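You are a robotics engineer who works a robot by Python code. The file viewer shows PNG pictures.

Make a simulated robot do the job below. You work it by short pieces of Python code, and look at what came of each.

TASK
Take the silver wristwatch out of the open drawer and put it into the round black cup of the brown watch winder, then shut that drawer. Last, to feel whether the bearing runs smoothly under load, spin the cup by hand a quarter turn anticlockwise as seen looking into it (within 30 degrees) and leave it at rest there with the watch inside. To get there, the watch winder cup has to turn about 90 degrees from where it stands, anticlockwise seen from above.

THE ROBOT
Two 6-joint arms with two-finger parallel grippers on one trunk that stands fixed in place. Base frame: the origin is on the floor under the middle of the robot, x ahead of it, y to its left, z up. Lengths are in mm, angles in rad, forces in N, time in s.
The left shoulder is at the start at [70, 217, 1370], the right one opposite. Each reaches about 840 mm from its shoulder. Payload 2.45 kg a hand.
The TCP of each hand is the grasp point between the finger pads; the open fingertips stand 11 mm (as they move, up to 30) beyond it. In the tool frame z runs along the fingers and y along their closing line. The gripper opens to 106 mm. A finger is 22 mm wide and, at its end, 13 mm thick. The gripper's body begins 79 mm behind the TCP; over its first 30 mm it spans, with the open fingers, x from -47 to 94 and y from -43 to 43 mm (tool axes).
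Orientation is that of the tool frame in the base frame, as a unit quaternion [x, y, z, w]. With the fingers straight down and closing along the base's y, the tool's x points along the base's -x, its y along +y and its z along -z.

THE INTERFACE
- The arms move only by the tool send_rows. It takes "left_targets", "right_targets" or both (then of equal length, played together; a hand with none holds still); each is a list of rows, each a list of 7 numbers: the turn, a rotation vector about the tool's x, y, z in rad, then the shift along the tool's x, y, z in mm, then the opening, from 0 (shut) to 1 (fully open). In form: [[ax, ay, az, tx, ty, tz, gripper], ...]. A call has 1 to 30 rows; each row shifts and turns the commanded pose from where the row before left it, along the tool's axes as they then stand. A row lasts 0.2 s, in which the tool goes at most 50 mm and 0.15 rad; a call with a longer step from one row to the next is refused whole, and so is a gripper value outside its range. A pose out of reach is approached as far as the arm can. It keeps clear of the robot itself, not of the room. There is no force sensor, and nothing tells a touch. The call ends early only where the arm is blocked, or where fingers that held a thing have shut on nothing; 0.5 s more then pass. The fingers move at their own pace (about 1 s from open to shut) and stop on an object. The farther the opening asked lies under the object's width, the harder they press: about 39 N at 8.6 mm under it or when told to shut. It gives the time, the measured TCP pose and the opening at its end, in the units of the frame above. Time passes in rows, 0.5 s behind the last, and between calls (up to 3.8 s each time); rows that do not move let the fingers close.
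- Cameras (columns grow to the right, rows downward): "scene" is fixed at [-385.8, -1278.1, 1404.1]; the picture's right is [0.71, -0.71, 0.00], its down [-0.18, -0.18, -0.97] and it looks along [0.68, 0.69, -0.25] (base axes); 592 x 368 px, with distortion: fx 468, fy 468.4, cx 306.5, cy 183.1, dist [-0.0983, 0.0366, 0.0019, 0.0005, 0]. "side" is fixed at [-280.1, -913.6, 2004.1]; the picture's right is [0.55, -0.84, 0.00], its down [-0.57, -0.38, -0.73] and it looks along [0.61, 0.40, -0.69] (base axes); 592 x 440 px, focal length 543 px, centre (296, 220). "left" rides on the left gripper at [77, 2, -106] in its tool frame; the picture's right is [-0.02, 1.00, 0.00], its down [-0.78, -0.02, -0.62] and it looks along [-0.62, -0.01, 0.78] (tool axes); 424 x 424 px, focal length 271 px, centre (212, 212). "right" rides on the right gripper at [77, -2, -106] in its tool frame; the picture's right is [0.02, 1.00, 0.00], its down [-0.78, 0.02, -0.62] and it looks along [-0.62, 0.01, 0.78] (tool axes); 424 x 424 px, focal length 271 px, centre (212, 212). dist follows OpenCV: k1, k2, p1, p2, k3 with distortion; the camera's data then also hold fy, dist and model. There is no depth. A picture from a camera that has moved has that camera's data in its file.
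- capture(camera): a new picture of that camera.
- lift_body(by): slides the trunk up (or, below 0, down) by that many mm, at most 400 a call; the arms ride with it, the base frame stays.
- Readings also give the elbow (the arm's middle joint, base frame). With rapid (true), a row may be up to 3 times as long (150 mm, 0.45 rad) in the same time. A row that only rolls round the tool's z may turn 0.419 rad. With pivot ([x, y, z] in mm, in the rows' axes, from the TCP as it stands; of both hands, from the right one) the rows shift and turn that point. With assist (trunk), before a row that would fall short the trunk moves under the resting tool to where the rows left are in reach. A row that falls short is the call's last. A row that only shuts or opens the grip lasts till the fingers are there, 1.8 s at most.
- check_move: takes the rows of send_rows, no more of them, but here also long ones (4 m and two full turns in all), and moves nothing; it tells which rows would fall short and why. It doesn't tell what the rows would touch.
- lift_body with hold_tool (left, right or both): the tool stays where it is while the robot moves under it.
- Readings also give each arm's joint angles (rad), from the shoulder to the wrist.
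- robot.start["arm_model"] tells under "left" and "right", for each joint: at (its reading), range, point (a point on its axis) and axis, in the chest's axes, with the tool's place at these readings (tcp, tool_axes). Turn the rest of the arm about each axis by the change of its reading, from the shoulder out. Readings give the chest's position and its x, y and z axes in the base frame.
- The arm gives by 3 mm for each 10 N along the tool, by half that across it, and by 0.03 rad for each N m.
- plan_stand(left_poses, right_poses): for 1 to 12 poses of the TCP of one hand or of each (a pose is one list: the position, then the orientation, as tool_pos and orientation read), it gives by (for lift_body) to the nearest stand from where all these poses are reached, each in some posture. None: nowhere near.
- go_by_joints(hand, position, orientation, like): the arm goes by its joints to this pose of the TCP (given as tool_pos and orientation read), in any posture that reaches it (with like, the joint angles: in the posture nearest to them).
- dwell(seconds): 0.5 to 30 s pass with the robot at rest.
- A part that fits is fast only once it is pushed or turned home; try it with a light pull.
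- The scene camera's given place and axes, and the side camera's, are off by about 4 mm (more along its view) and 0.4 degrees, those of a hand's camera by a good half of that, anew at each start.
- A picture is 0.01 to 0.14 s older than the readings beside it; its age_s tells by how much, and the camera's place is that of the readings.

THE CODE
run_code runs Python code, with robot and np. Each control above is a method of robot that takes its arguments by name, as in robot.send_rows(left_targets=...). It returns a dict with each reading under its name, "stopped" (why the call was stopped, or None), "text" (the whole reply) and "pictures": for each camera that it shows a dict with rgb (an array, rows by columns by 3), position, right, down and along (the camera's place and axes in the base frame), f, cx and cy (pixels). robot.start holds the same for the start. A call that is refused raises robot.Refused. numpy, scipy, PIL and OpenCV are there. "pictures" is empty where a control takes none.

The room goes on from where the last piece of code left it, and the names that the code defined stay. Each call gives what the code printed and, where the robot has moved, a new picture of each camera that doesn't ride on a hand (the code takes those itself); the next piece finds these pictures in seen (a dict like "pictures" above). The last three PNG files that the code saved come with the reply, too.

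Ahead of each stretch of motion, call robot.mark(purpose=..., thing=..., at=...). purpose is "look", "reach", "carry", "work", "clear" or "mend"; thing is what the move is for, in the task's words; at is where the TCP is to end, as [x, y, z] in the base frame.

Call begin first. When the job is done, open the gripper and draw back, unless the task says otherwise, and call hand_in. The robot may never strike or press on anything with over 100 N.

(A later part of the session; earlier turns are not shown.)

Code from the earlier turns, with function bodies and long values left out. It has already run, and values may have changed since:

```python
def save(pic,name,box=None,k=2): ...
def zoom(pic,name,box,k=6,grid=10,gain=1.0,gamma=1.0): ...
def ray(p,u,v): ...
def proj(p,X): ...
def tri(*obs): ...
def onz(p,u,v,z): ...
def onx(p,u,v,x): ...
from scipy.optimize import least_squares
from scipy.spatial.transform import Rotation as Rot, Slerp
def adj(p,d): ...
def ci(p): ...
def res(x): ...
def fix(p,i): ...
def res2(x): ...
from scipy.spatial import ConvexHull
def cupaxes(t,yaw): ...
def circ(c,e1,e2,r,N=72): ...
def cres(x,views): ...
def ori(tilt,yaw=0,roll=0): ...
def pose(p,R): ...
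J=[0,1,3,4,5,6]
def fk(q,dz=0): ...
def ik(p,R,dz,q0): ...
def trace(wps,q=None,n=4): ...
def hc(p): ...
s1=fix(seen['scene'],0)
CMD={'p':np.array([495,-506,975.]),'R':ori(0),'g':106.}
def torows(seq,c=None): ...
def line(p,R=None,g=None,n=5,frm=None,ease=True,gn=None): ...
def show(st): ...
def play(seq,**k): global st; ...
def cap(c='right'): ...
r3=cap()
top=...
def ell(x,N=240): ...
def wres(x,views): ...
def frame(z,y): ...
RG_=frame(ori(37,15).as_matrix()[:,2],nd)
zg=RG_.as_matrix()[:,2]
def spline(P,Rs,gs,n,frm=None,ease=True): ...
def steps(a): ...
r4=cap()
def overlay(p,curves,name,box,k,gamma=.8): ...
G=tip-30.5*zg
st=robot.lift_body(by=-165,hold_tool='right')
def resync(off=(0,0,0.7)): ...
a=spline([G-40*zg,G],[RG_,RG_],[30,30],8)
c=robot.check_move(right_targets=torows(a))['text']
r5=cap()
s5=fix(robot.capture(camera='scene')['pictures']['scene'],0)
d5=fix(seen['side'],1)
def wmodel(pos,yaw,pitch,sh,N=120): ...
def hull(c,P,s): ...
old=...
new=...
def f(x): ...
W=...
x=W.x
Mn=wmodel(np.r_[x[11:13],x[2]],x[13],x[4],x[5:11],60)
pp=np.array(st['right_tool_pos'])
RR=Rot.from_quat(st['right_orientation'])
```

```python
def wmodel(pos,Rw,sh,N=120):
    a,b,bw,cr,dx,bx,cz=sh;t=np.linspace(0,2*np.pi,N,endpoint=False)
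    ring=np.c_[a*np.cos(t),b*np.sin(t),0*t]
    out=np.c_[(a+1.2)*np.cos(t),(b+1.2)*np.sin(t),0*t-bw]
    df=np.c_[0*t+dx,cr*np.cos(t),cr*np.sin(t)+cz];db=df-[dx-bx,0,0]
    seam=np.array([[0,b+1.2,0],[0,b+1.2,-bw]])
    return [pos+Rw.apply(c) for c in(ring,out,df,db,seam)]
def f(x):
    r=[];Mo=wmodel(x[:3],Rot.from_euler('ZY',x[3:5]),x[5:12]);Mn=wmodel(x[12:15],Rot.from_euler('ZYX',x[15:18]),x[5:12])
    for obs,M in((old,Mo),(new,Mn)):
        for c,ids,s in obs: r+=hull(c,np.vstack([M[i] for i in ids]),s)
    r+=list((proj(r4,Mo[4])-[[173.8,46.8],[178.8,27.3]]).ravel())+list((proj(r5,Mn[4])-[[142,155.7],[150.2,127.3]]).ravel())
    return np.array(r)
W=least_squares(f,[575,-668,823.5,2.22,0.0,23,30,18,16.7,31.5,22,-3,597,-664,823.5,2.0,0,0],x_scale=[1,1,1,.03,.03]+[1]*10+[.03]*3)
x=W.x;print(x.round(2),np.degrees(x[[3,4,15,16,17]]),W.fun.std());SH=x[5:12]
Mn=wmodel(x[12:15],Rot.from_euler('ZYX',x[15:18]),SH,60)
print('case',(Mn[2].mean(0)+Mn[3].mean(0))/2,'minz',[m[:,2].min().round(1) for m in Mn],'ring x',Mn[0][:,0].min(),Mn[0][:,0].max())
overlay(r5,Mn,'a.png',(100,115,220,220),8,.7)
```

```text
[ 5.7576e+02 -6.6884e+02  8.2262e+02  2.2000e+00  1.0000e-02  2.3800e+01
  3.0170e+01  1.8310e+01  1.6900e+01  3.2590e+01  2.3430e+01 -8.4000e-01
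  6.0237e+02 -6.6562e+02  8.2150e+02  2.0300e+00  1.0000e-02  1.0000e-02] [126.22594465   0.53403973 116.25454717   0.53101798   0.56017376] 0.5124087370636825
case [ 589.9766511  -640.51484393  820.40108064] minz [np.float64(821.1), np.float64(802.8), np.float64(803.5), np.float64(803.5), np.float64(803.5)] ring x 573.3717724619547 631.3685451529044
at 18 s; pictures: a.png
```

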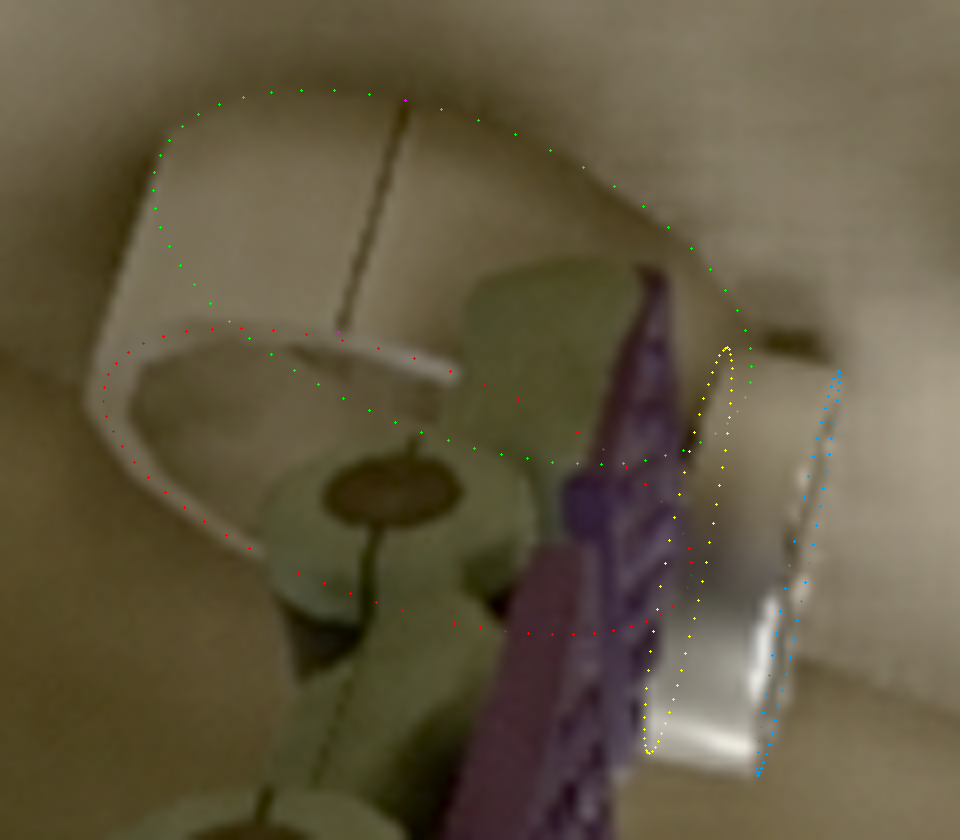

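```python
def wcloud(sh):
    a,b,bw,cr,dx,bx,cz=sh;t=np.linspace(0,2*np.pi,90,endpoint=False);P=[]
    for z in np.linspace(0,-bw,6):
        for d in(-1.3,1.3): P.append(np.c_[(a+d)*np.cos(t),(b+d)*np.sin(t),0*t+z])
    for xx in(dx,bx,(dx+bx)/2):
        for r in(cr,cr*.66,cr*.33): P.append(np.c_[0*t+xx,r*np.cos(t),r*np.sin(t)+cz])
    return np.vstack(P)
WC=wcloud(SH);Wp=x[12:15].copy();WR=Rot.from_euler('ZYX',x[15:18]);Wn=Wp+WR.apply(WC)
def boxd(P,lo,hi):
    d=np.maximum(np.array(lo)-P,P-np.array(hi));return (np.linalg.norm(np.maximum(d,0),axis=1)+np.minimum(d.max(1),0)).min()
def fingd(P,p,R,g):
    Q=R.inv().apply(P-p);o=[]
    for s in(-1,1):
        q=Q*[1,s,1];o.append(min(boxd(q,[-11,g/2,-40],[11,g/2+14,30.5]),boxd(q,[-14,g/2+4,-6],[14,g/2+20,10])))
    return np.round(o,1)
BODY=np.array([[a,b,c] for a,b in[(-47,-16),(-47,16),(-25,-44),(-25,44)] for c in np.linspace(-79,-140,12)])
def topd(p,R): return round(float(boxd(p+R.apply(BODY),[560,-880,918],[1030,-60,942])),1)
case=(Mn[2].mean(0)+Mn[3].mean(0))/2;nd=WR.apply([1,0,0]);nd[2]=0;ud=np.array([nd[1],-nd[0],0])
RG_=frame(ori(47,8).as_matrix()[:,2],nd);zg=RG_.as_matrix()[:,2]
resync((0,0,0))
tip0=CMD['p']+CMD['R'].apply([0,0,30.5]);print(tip0)
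tipF=case+4.5*ud+[0,0,7.5];G=tipF-30.5*zg
Rm_=Slerp([0,1],Rot.concatenate([CMD['R'],RG_]))(0.55)
T1=tip0+[-3,-2,16];T2=case-22*ud+[0,0,17];T3=tipF-3*ud+[0,0,6]
a=spline([T1-Rm_.apply([0,0,30.5]),T2-30.5*zg,T3-30.5*zg,G],[Rm_,RG_,RG_,RG_],[30,30,30,30],9);steps(a)
for p,R,g in [(CMD['p'],CMD['R'],30)]+a: print(p.round(1),fingd(Wn,p,R,g),topd(p,R),(p+R.apply([[101,-12,-117],[101,12,-117],[86,12,-98]]))[:,2].min().round())
print(robot.check_move(right_targets=torows(a))['text'])
print(ik(G,RG_,-163,np.array(st['right_joint angles'])[J]))
```

```text
[ 563.33696054 -642.99765892  818.03736018]
rows 9 max turn 0.049 shift 13.7
[ 545.6 -647.7  842.4] [-1.7 21. ] 21.8 869.0
[ 543.5 -647.8  846. ] [ 2.2 21.7] 25.4 870.0
[ 541.5 -648.   850.5] [ 7.2 22.3] 29.6 872.0
[ 540.3 -648.4  854.6] [11.3 22.5] 33.6 872.0
[ 540.2 -649.1  856.7] [13.5 21.8] 36.9 870.0
[ 542.3 -651.3  857.7] [13.4 18.4] 37.7 867.0
[ 546.7 -653.2  858.2] [11.8 13.6] 36.2 863.0
[ 556.3 -649.9  857.6] [9.7 9.4] 27.4 861.0
[ 568.2 -643.5  855.2] [9.  9.9] 15.3 859.0
[ 571.9 -641.6  848.7] [7.2 9.9] 11.2 852.0
every row is in reach
(array([ 0.46306437,  0.91890694,  0.70391309,  1.50562118, -0.93678573,
       -1.29822334]), np.float64(2.7732562818119233e-13))
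at 18 s; pictures: scene, side
```

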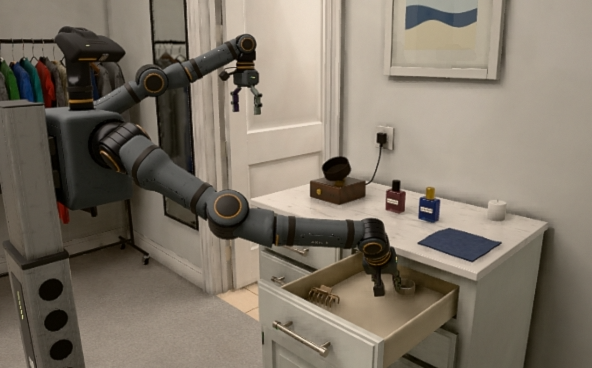

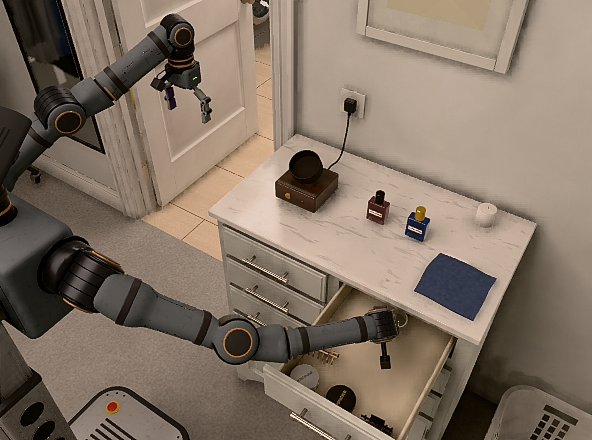

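```python
G=G+[0,0,-1.5]
a=spline([T1-Rm_.apply([0,0,30.5]),T2-30.5*zg,T3-30.5*zg,G],[Rm_,RG_,RG_,RG_],[30,30,30,30],9)
robot.mark(purpose='mend',thing='silver wristwatch',at=list(map(float,G.round())))
play(a)
r6=cap();overlay(r6,Mn,'a.png',(100,70,320,260),4.5,.7)
```

```text
t 20.0 stopped None pos [570.8, -643.0, 856.2] cmd [ 571.9 -641.6  847.2] rot err [ 0.9 -0.3 -0.4] gap 30.5 q [0.389, 0.955, 0.0, 0.791, 1.543, -0.909, -1.253] chest [0.3, -1.3, 1205.8]
at 20 s; pictures: scene, side, a.png
```

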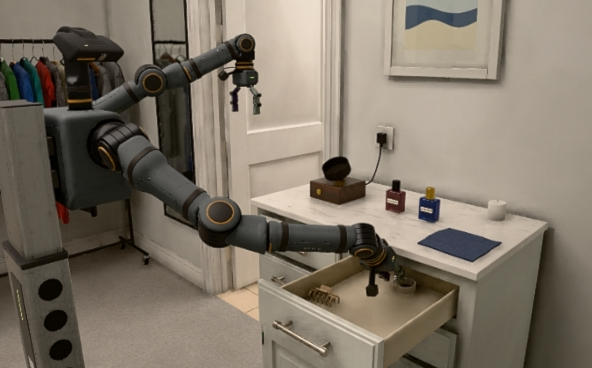

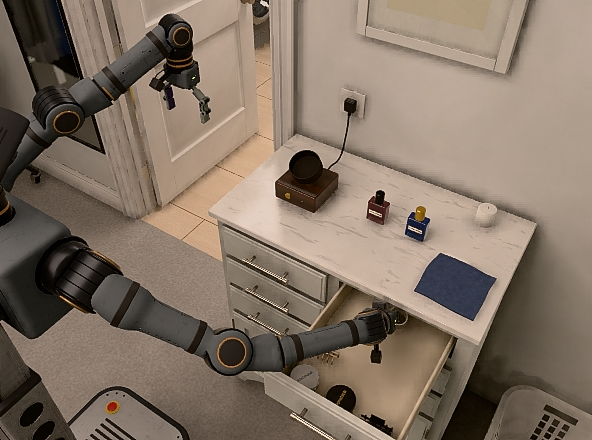

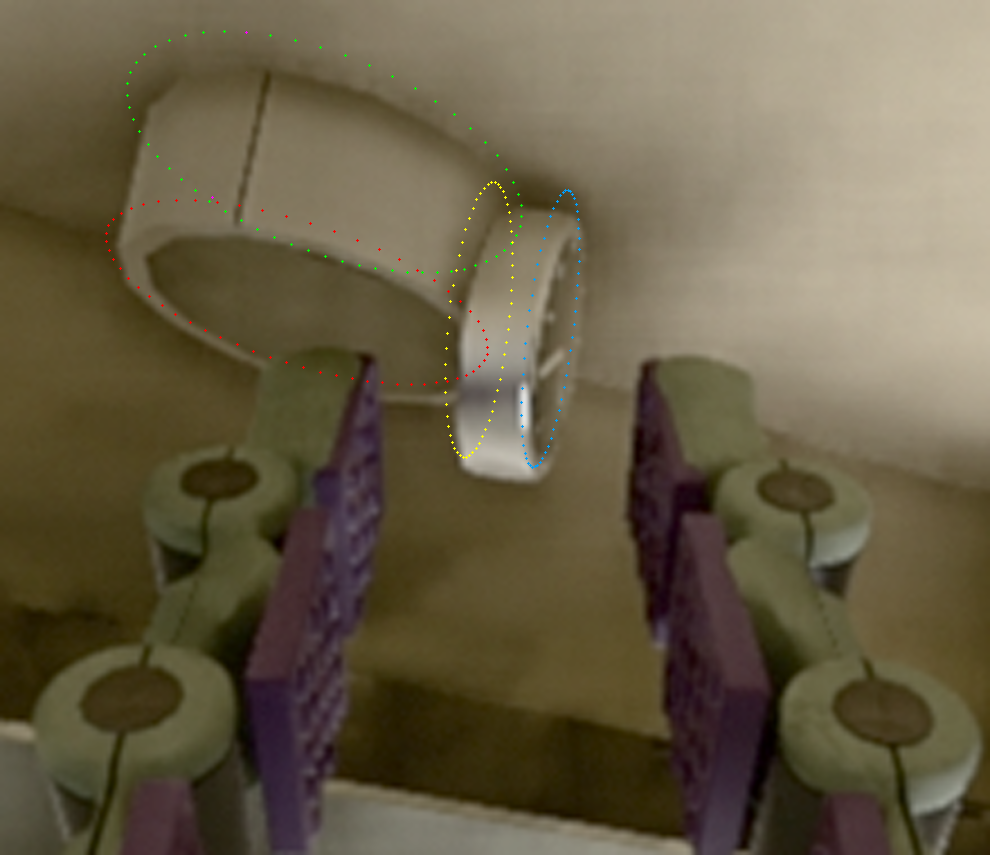

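```python
print(st['text'])
s6=fix(seen['scene'],0);d6=fix(seen['side'],1)
zoom(s6,'a.png',(250,205,470,368),5,grid=10,gamma=.7)
zoom(s5,'b.png',(250,205,470,368),5,grid=10,gamma=.7)
zoom(d6,'c.png',(250,275,450,440),5,grid=10,gamma=.7)
```

```text
clock: 20.0
left_tool_pos: [596.0, -5.0, 1238.2]
left_orientation: [-0.001, 1.0, 0.001, -0.001]
left_finger_gap: 106.1
left_joint angles: [1.99, -0.363, 0.0, 0.047, 0.159, -2.007, 0.403]
left_elbow: [311.6, 111.7, 1344.1]
right_tool_pos: [570.8, -643.0, 856.2]
right_orientation: [-0.165, 0.9, -0.024, 0.402]
right_finger_gap: 30.5
right_joint angles: [0.389, 0.955, 0.0, 0.791, 1.543, -0.909, -1.253]
right_elbow: [164.9, -459.4, 1055.8]
right joints allow a turn about the tool's z of: [4.189, -1.745]
trunk travel left (down, up): [-677.0, 263.0]
chest position: [0.3, -1.3, 1205.8]
chest axes: [[1.0, -0.0003, -0.0012], [0.0003, 1.0, 0.0008], [0.0012, -0.0008, 1.0]]
at 20 s; pictures: a.png, b.png, c.png
```

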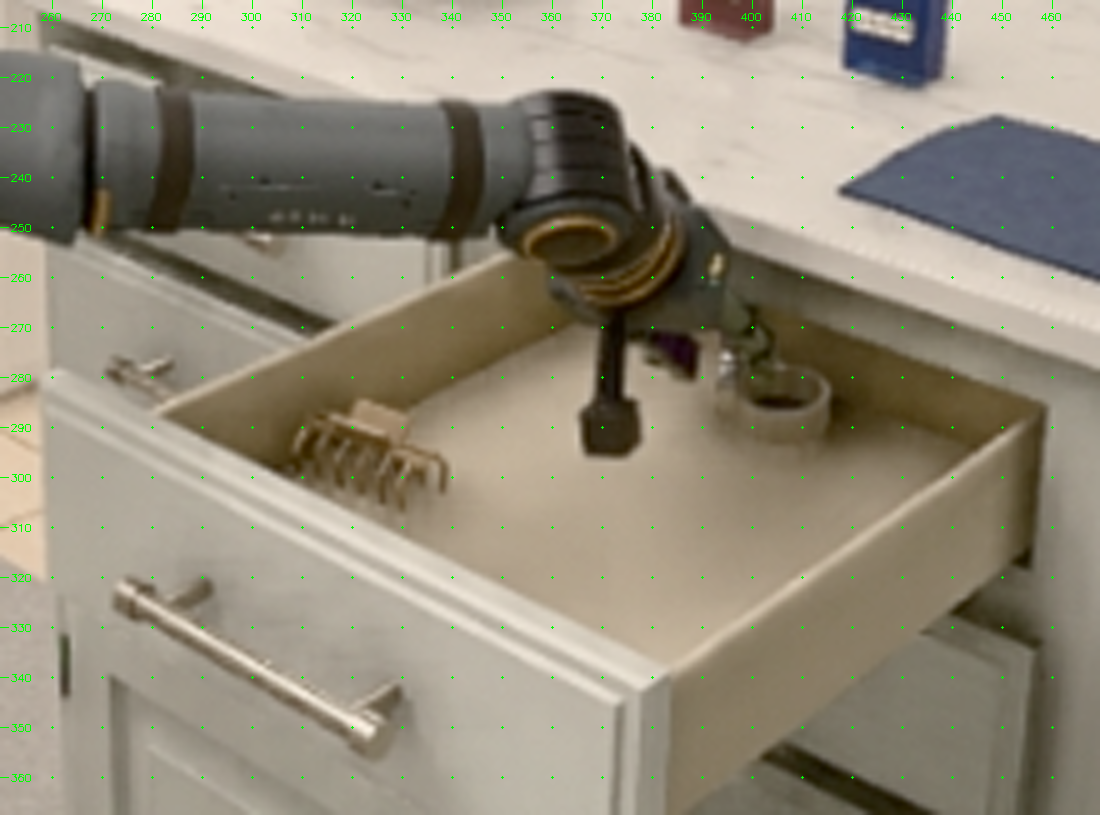

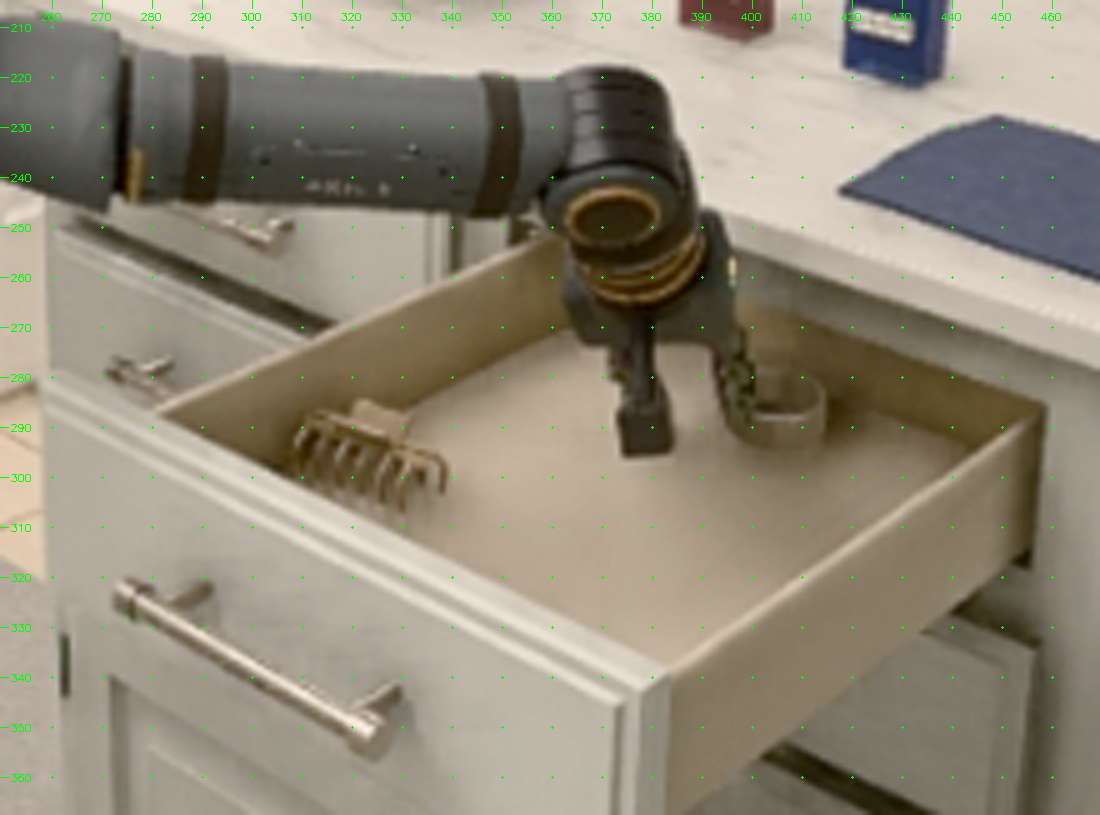

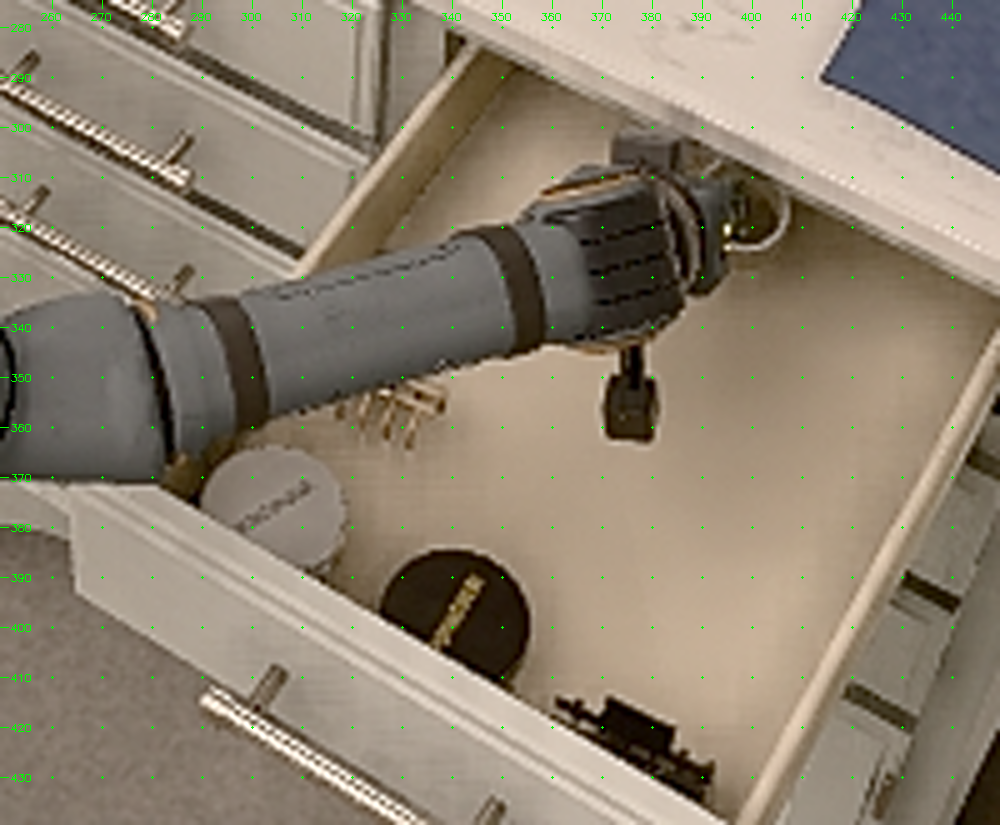

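```python
r6b=cap();print(r6['position'],r6b['position'],r6['age_s'],r6b['age_s'])
zoom(r6b,'a.png',(115,75,245,195),8,grid=5,gamma=.7)
zoom(s6,'b.png',(375,258,425,303),20,grid=5,gamma=.7,gain=1.4)
zoom(d6,'c.png',(365,292,420,335),18,grid=5,gamma=.7)
```

```text
[ 444.1 -677.   872.3] [ 444.1 -677.   872.3] 0.101 0.101
at 20 s; pictures: a.png, b.png, c.png
```

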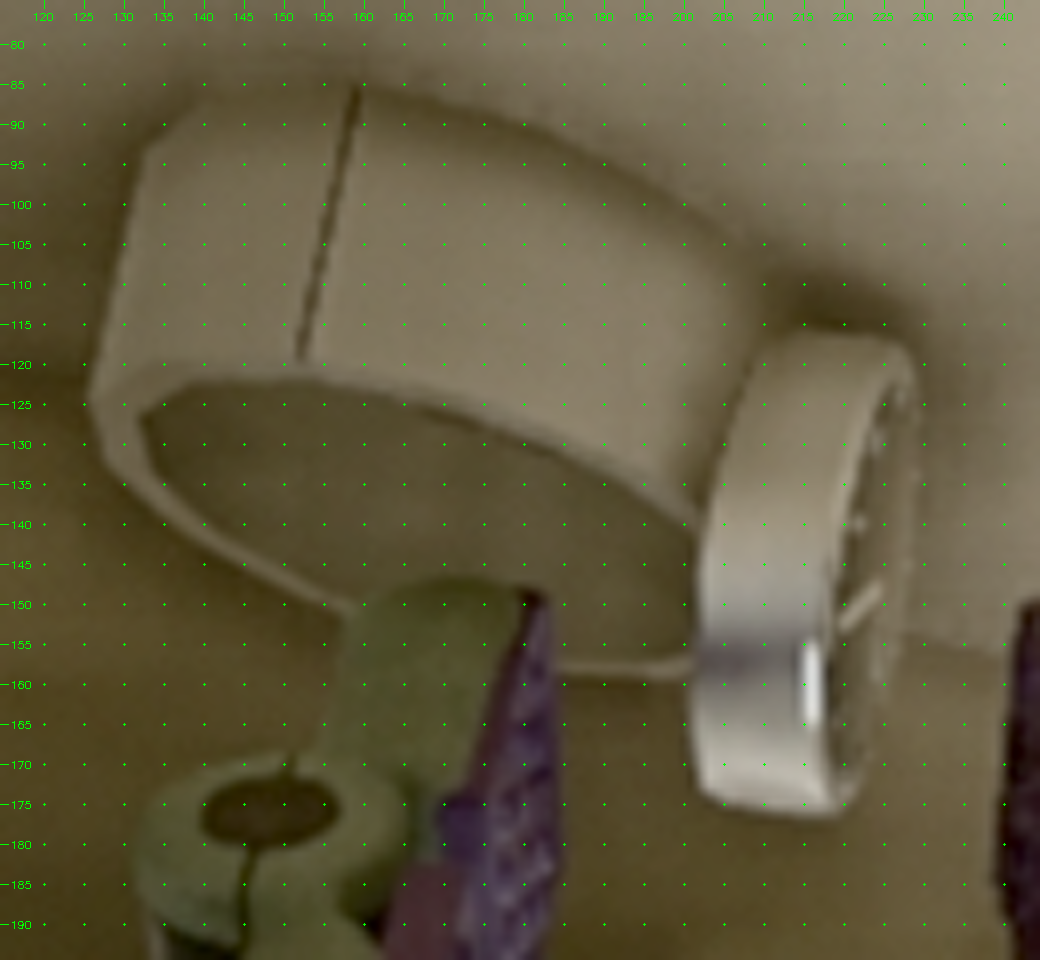

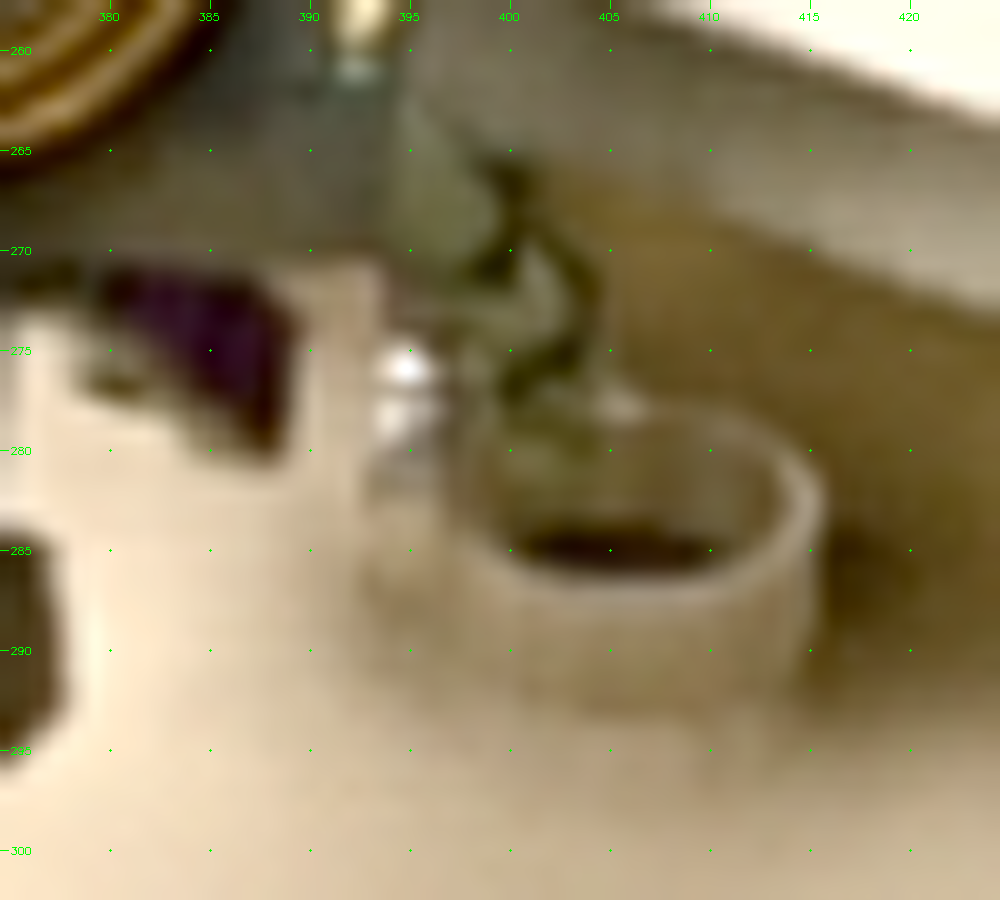

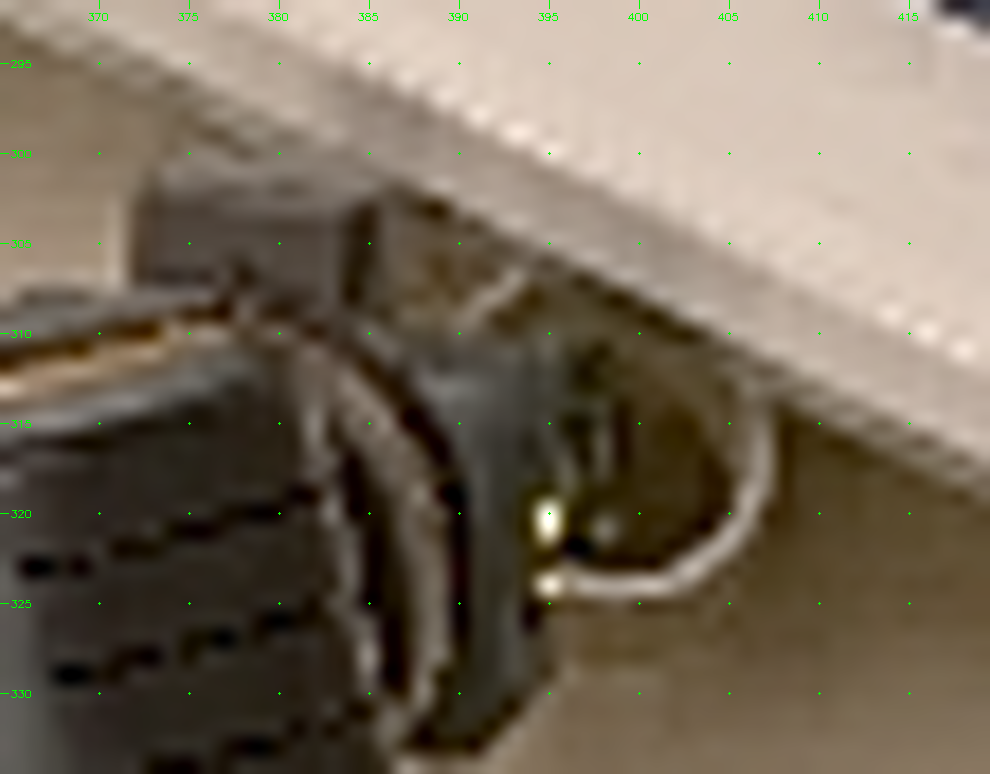

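```python
Wp5,WR5=Wp.copy(),WR
obs6=[(r6b,[0],[(201,139),(185,130),(170,124),(152,120.7),(138,121),(129,125),(130,133),(140,141),(157,150),(190,158)]),(r6b,[1],[(133,93),(140,87.5),(159,85.5),(180,90.5),(200,101)]),
(r6b,[2,3],[(212,116.5),(226,117.3),(229.5,126),(228,148),(224,168),(219,176.5),(204,174.7),(201,162),(202,141),(206,125)]),
(s6,[0],[(400,285.3),(406,287),(412,286),(414.8,282.5),(412,279),(406,277.8)]),(d6,[0],[(399,324),(403,323.3),(406,320),(406.8,315)])]
def fitw(obs,seams,x0):
    def f(x):
        M=wmodel(x[:3],Rot.from_euler('ZYX',x[3:6]),SH);r=[]
        for c,ids,s in obs: r+=hull(c,np.vstack([M[i] for i in ids]),s)
        for c,s in seams: r+=list((proj(c,M[4])-s).ravel())
        return np.array(r)
    s=least_squares(f,x0,x_scale=[1,1,1,.03,.03,.03]);print(s.x[:3].round(1),np.degrees(s.x[3:]).round(1),s.fun.std().round(2));return s.x[:3],Rot.from_euler('ZYX',s.x[3:6])
Wp,WR=fitw(obs6,[(r6b,[[152,119.7],[159,85.5]])],[608,-663,822,2.03,0,0])
p6=np.array(st['right_tool_pos']);R6=Rot.from_quat(st['right_orientation'])
HE=ConvexHull(WC).equations
FP=np.array([[a,b,c] for a in np.linspace(-11,11,5) for b in np.linspace(-15,-28,4) for c in np.linspace(30.5,5,6)])
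for nm,(p,R,wp,wr) in {'first':(pp,RR,Wp5,WR5),'second':(p6,R6,Wp,WR)}.items():
    Q=wr.inv().apply(p+R.apply(FP)-wp);d=(np.c_[Q,np.ones(len(Q))]@HE.T).max(1);i=d.argmin()
    print(nm,'hull dist',d[i].round(1),'finger pt',FP[i],'watch frame',Q[i].round(1),'visual',fingd(wp+wr.apply(WC),p,R,30))
    print(wr.inv().apply(p+R.apply([[11,-15,30.5],[-11,-15,30.5],[11,-28,30.5],[-11,-28,30.5]])-wp).round(1))
print(topd(p6,R6))
```

```text
[ 608.3 -662.7  821.7] [116.2   0.4   0.6] 0.45
first hull dist -2.9 finger pt [-11.  -15.   30.5] watch frame [24.4 15.4  5.7] visual [-1.7 21. ]
[[21.3 33.  -7.1]
 [24.4 15.4  5.7]
 [ 8.5 32.4 -4.9]
 [11.6 14.8  7.9]]
second hull dist -1.1 finger pt [ 11.  -15.   30.5] watch frame [12.2 14.   8.6] visual [10.8  8.7]
[[12.2 14.   8.6]
 [12.3 -1.2 24.5]
 [-0.5 16.2 10.8]
 [-0.4  1.  26.7]]
13.9
at 20 s; pictures: none, as the robot has not moved
```

```python
p0=CMD['p'].copy()
a=line(p0+[-1,0,5.5],n=1);a+=line(p0+[-58,26,5.5],n=7,frm=a[-1]);steps(a)
c=robot.check_move(right_targets=torows(a))['text'];print(c)
print(ik(a[-1][0],RG_,-163,np.array(st['right_joint angles'])[J]))
if 'every row' in c:
    robot.mark(purpose='mend',thing='silver wristwatch',at=list(map(float,a[-1][0].round())))
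    play(a)
r7=cap();zoom(r7,'a.png',(100,60,280,220),6,grid=5,gamma=.7)
```

```text
rows 8 max turn 0.000 shift 11.1
every row is in reach
(array([-0.15137101,  1.20919491,  1.17119789,  1.94574284, -0.65171628,
       -1.14555921]), np.float64(3.808117914139526e-13))
t 22.3 stopped None pos [514.3, -615.2, 853.2] cmd [ 513.9 -615.6  852.7] rot err [ 0.2  0.1 -0. ] gap 30.1 q [-0.23, 1.267, 0.0, 1.215, 2.032, -0.593, -1.154] chest [3.2, -3.5, 1204.0]
at 22 s; pictures: scene, side, a.png
```

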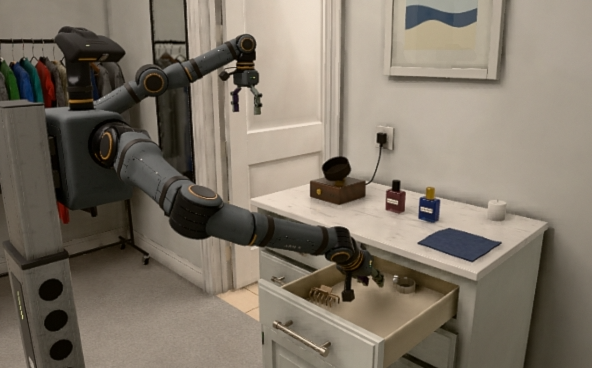

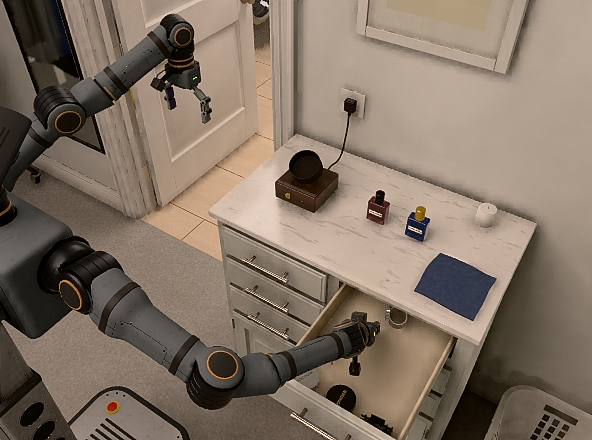

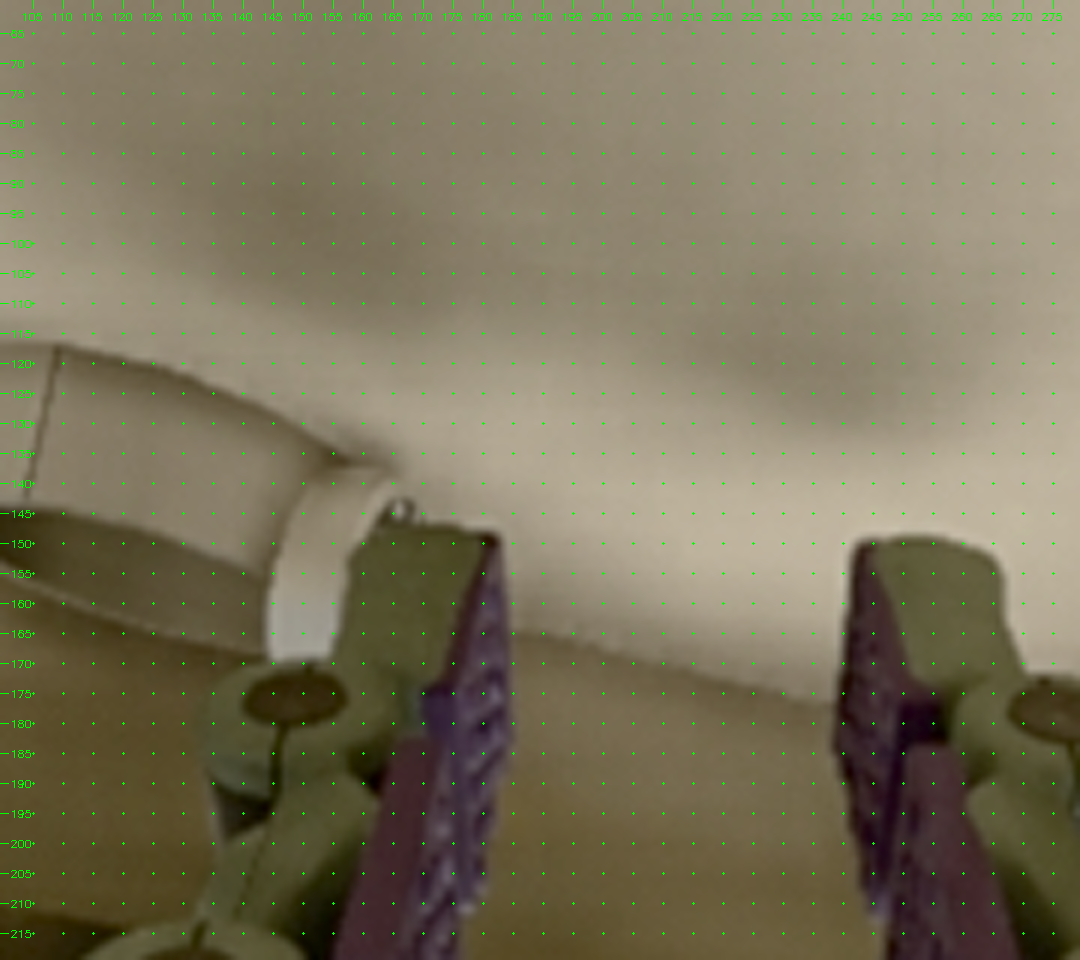

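```python
s7=fix(seen['scene'],0);d7=fix(seen['side'],1)
M=wmodel(Wp,WR,SH,60)
zoom(r7,'a.png',(70,105,190,190),8,grid=5,gamma=.7)
zoom(s7,'b.png',(335,255,425,310),12,grid=5,gamma=.7,gain=1.2)
zoom(d7,'c.png',(375,298,415,335),20,grid=5,gamma=.7)
```

```text
at 22 s; pictures: a.png, b.png, c.png
```

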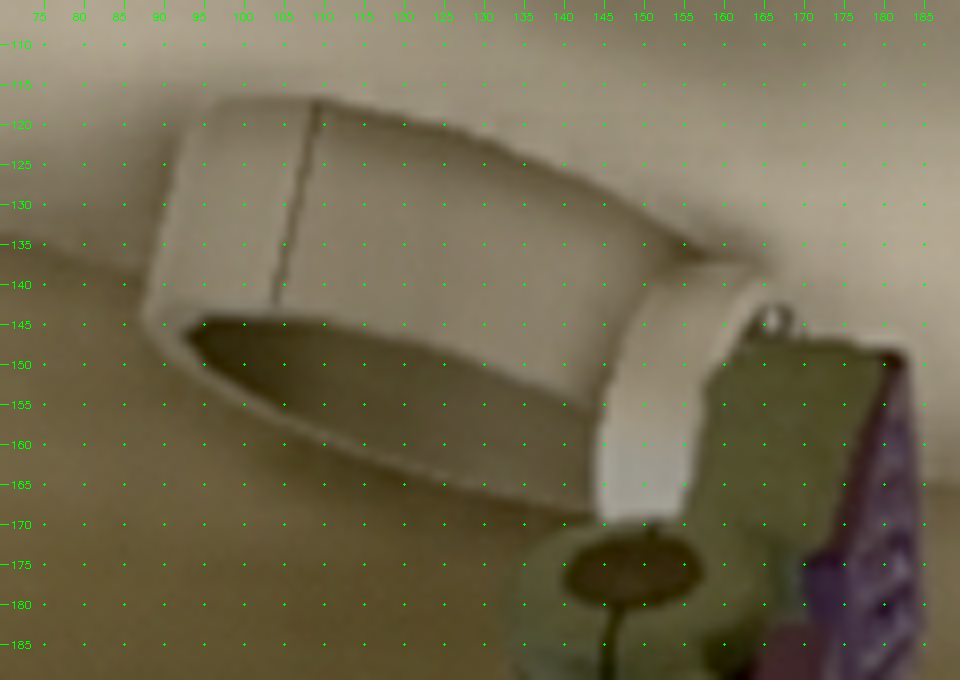

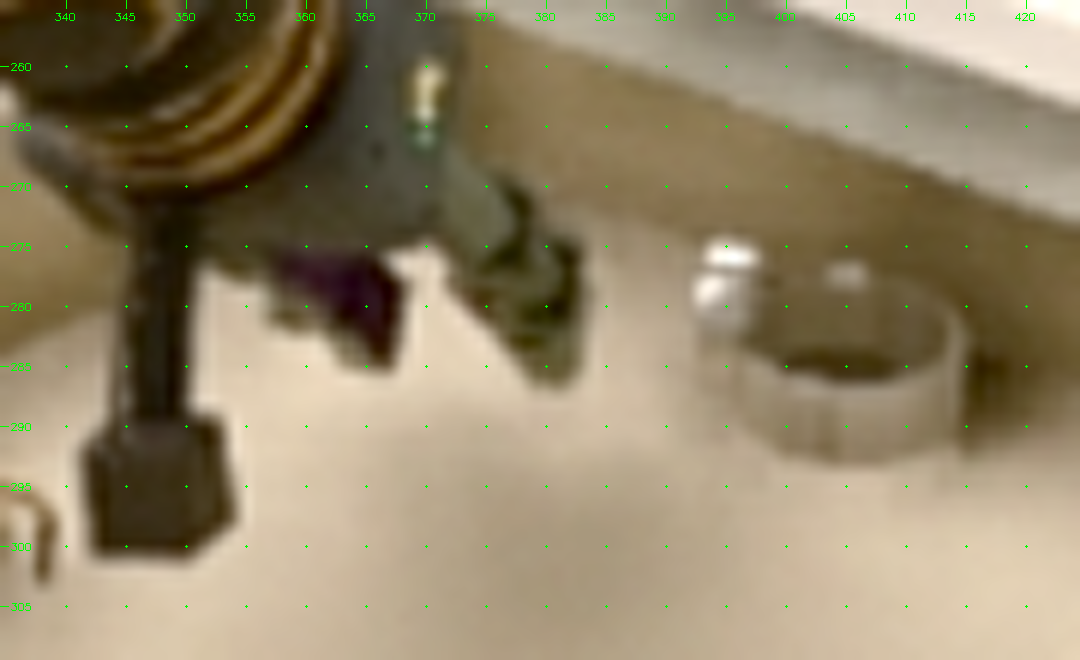

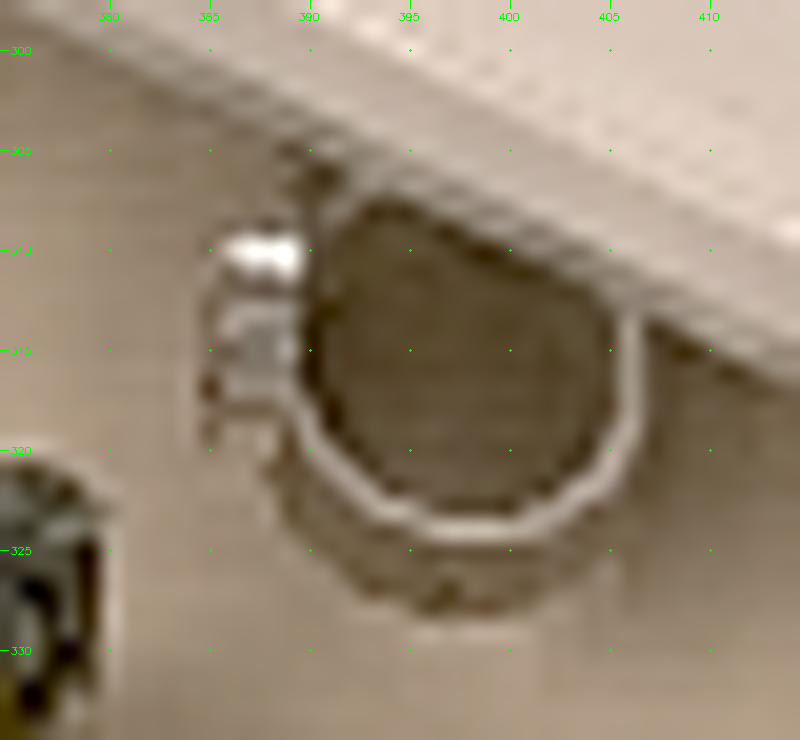

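```python
obs7=[(r7,[0],[(143,155),(125,148),(104,143.3),(93,143),(90,146),(97,153),(110,160),(125,165),(140,168)]),(r7,[1],[(96,117),(109,116.7),(128,121),(145,128.5)]),
(r7,[2,3],[(155,137),(163,137.3),(148.5,143),(144.3,156),(144,167)]),
(s7,[0],[(400,285.3),(406,286.7),(411,285.7),(414.2,282.3),(405,277.5)]),(d7,[0],[(390,319.3),(393.5,322.8),(398.5,324),(403,322.7),(405.8,319),(406,314)])]
Wp,WR=fitw(obs7,[(r7,[[103.7,142.7],[109.2,116.7]])],[608,-663,822,2.03,0,0])
Wn=Wp+WR.apply(WC);print('y ext',Wn[Wn[:,1].argmax()].round(1),Wn[Wn[:,1].argmin()].round(1),'x',Wn[:,0].min(),Wn[:,0].max(),'z',Wn[:,2].min())
p7=np.array(st['right_tool_pos']);R7=Rot.from_quat(st['right_orientation'])
def edges(C):
    import itertools
    return np.vstack([np.linspace(C[i],C[j],12) for i,j in itertools.combinations(range(8),2) if bin(i^j).count('1')==1])
dn=np.array([-.783,0,-.621]);al=np.array([-.621,0,.783])
CAM=np.array([np.array([77,-2,-106])+a*dn+[0,b,0]+c*al for a in(-12,12) for b in(-12,12) for c in(0,-24)])
BK=np.array([[a,b,c] for a in(-47,-22) for b in(-14,14) for c in(-79,-115)]);BD=np.array([[a,b,c] for a in(-24,24) for b in(-43,43) for c in(-79,-130)])
overlay(s7,[p7+R7.apply(edges(C)) for C in(CAM,BK,BD)],'a.png',(315,220,395,310),11,.6)
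overlay(d6,[p6+R6.apply(edges(C)) for C in(CAM,BK,BD)],'b.png',(345,290,415,370),12,.6)
overlay(s1,[np.array([494.5,-505.8,976.3])+ori(0).apply(edges(C)) for C in(CAM,BK,BD)],'c.png',(295,160,370,215),13,.6)
```

```text
[ 608.8 -661.8  822.3] [116.    0.8   0.2] 0.38
y ext [ 609.7 -625.1  821. ] [ 603.2 -688.5  804.4] x 578.4597171284896 639.2194746976547 z 803.6665924880824
at 22 s; pictures: a.png, b.png, c.png
```

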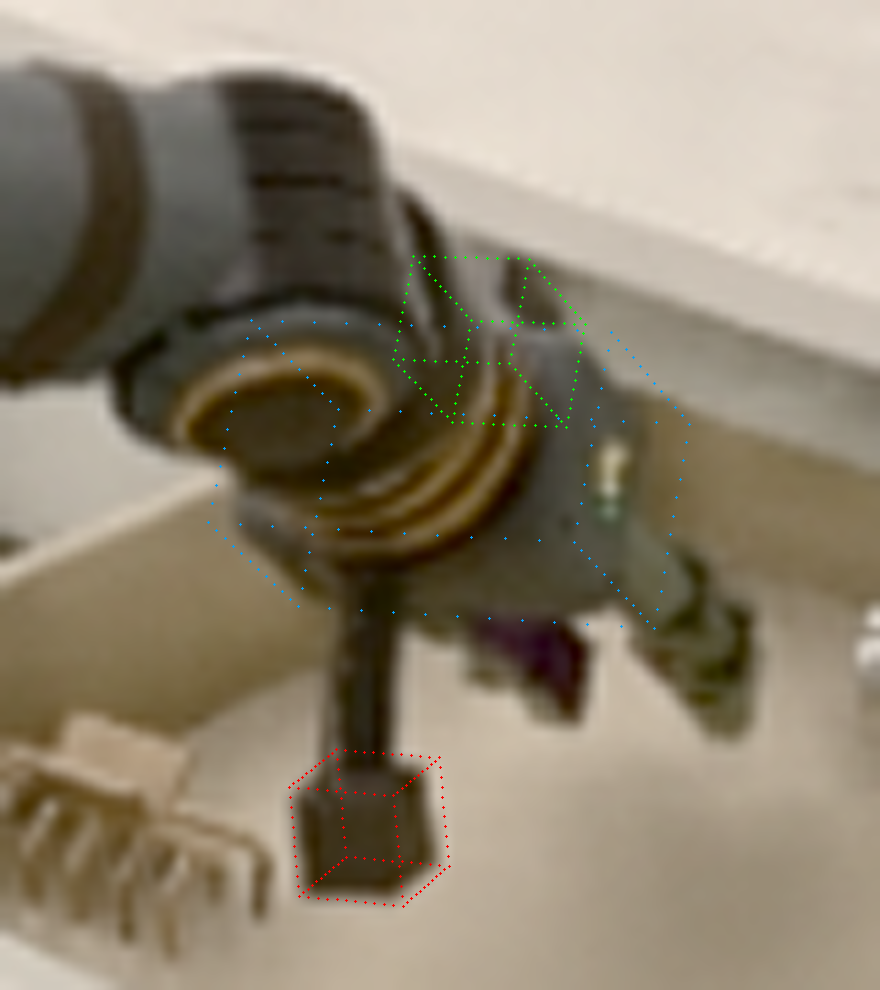

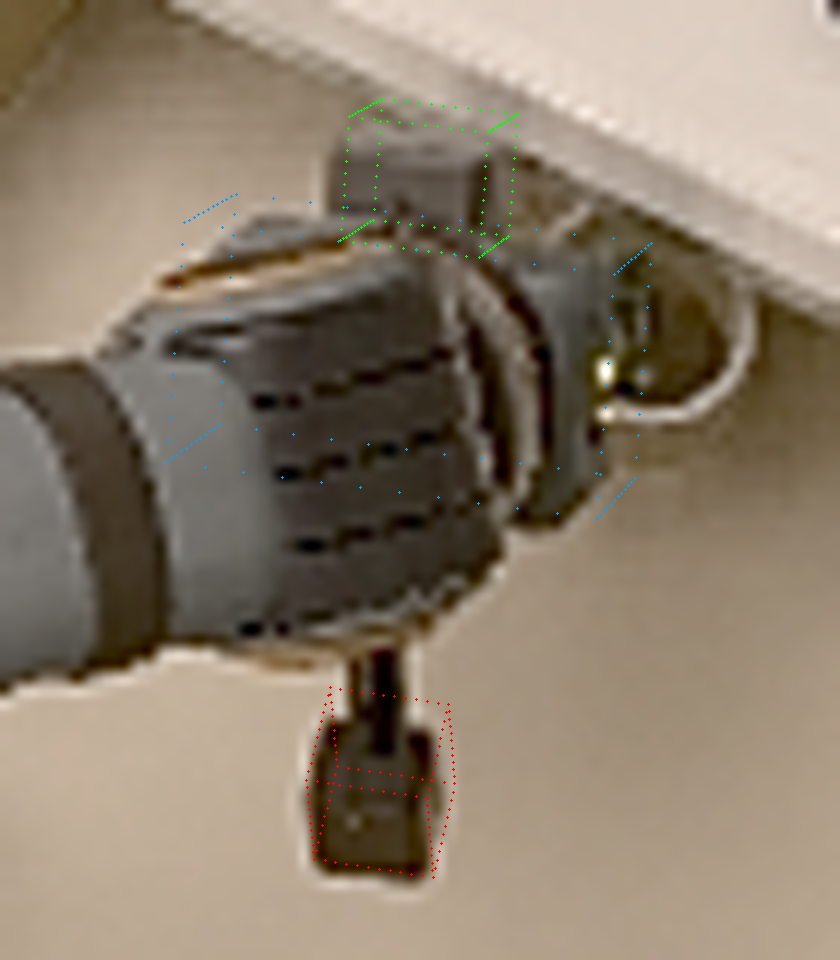

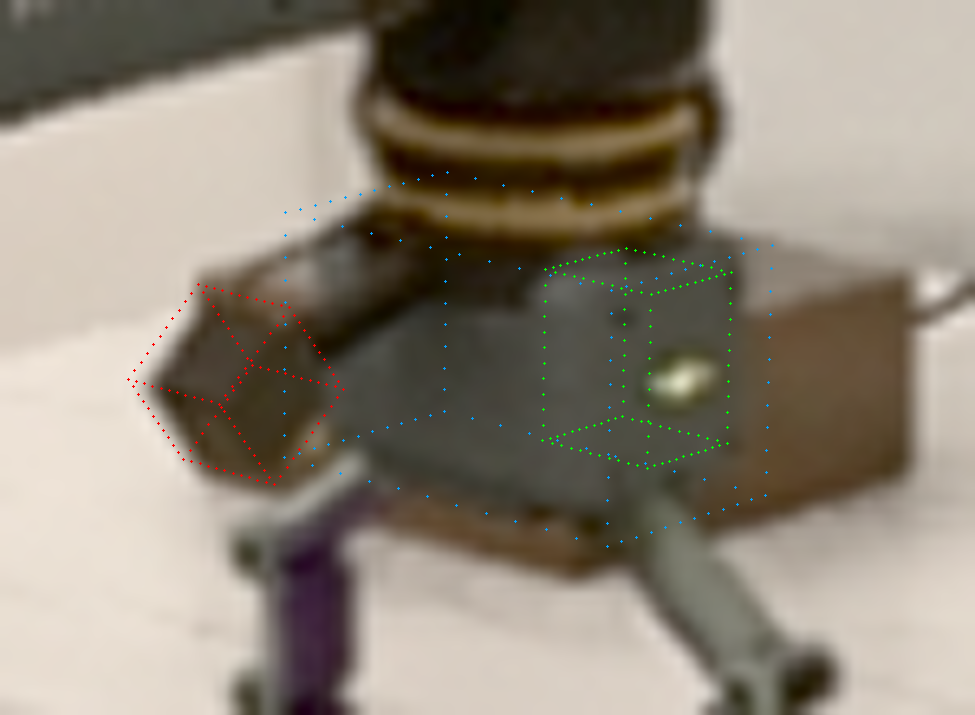

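```python
def ext(g): return 30.6-54.8+np.sqrt(54.8**2-(g/2-11)**2)
def fingd(P,p,R,g):
    Q=R.inv().apply(P-p)-[0,0,ext(g)-30.5];o=[]
    for s in(-1,1):
        q=Q*[1,s,1];o.append(min(boxd(q,[-11,g/2,-40],[11,g/2+14,30.5]),boxd(q,[-14,g/2+4,-6],[14,g/2+20,10])))
    return np.round(o,1)
RG_=ori(56,0);zg=RG_.as_matrix()[:,2];G=np.array([612,-657.3,816.3])-ext(63)*zg
a=spline([[536,-654,842],[560,-657.3,834],G],[RG_]*3,[88,88,88],10);a=[(p,R,88) for p,R,g in a];steps(a)
for p,R,g in a: print(p.round(1),fingd(Wn,p,R,g),topd(p,R),(p+R.apply(CAM))[:,2].min().round())
c=robot.check_move(right_targets=torows(a))['text'];print(c)
if 'every row' in c:
    robot.mark(purpose='reach',thing='silver wristwatch',at=list(map(float,G.round())))
    play(a)
r8=cap();overlay(r8,wmodel(Wp,WR,SH,60),'a.png',(80,90,340,270),4,.7)
zoom(robot.capture(camera='scene')['pictures']['scene'],'b.png',(335,215,445,320),9,grid=10,gamma=.7)
```

```text
rows 10 max turn 0.066 shift 20.5
[ 514.1 -620.8  852.6] [43.6 87.3] 70.5 854.0
[ 515.1 -627.4  852.1] [44.2 80.7] 71.6 851.0
[ 517.2 -634.5  851. ] [43.6 72.5] 71.9 846.0
[ 520.7 -641.3  849.1] [42.1 63.3] 71.1 841.0
[ 525.9 -647.3  846.6] [40.  53.3] 68.9 834.0
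[ 532.4 -652.1  843.6] [37.1 43. ] 65.4 827.0
[ 543.6 -655.8  838.9] [30.1 31.6] 55.6 821.0
[ 563.3 -657.3  833.5] [18.4 21. ] 35.9 815.0
[ 578.6 -657.3  831.7] [13.6 14.4] 20.9 813.0
[ 589.9 -657.3  831.2] [13.  11.9] 10.0 813.0
every row is in reach
t 24.7 stopped None pos [588.3, -658.3, 832.0] cmd [ 589.9 -657.3  831.2] rot err [ 0.  -0.1  0. ] gap 88.4 q [0.429, 0.876, 0.0, 0.651, 1.703, -0.719, -1.185] chest [3.8, -3.0, 1204.8]
at 25 s; pictures: scene, side, a.png, b.png
```

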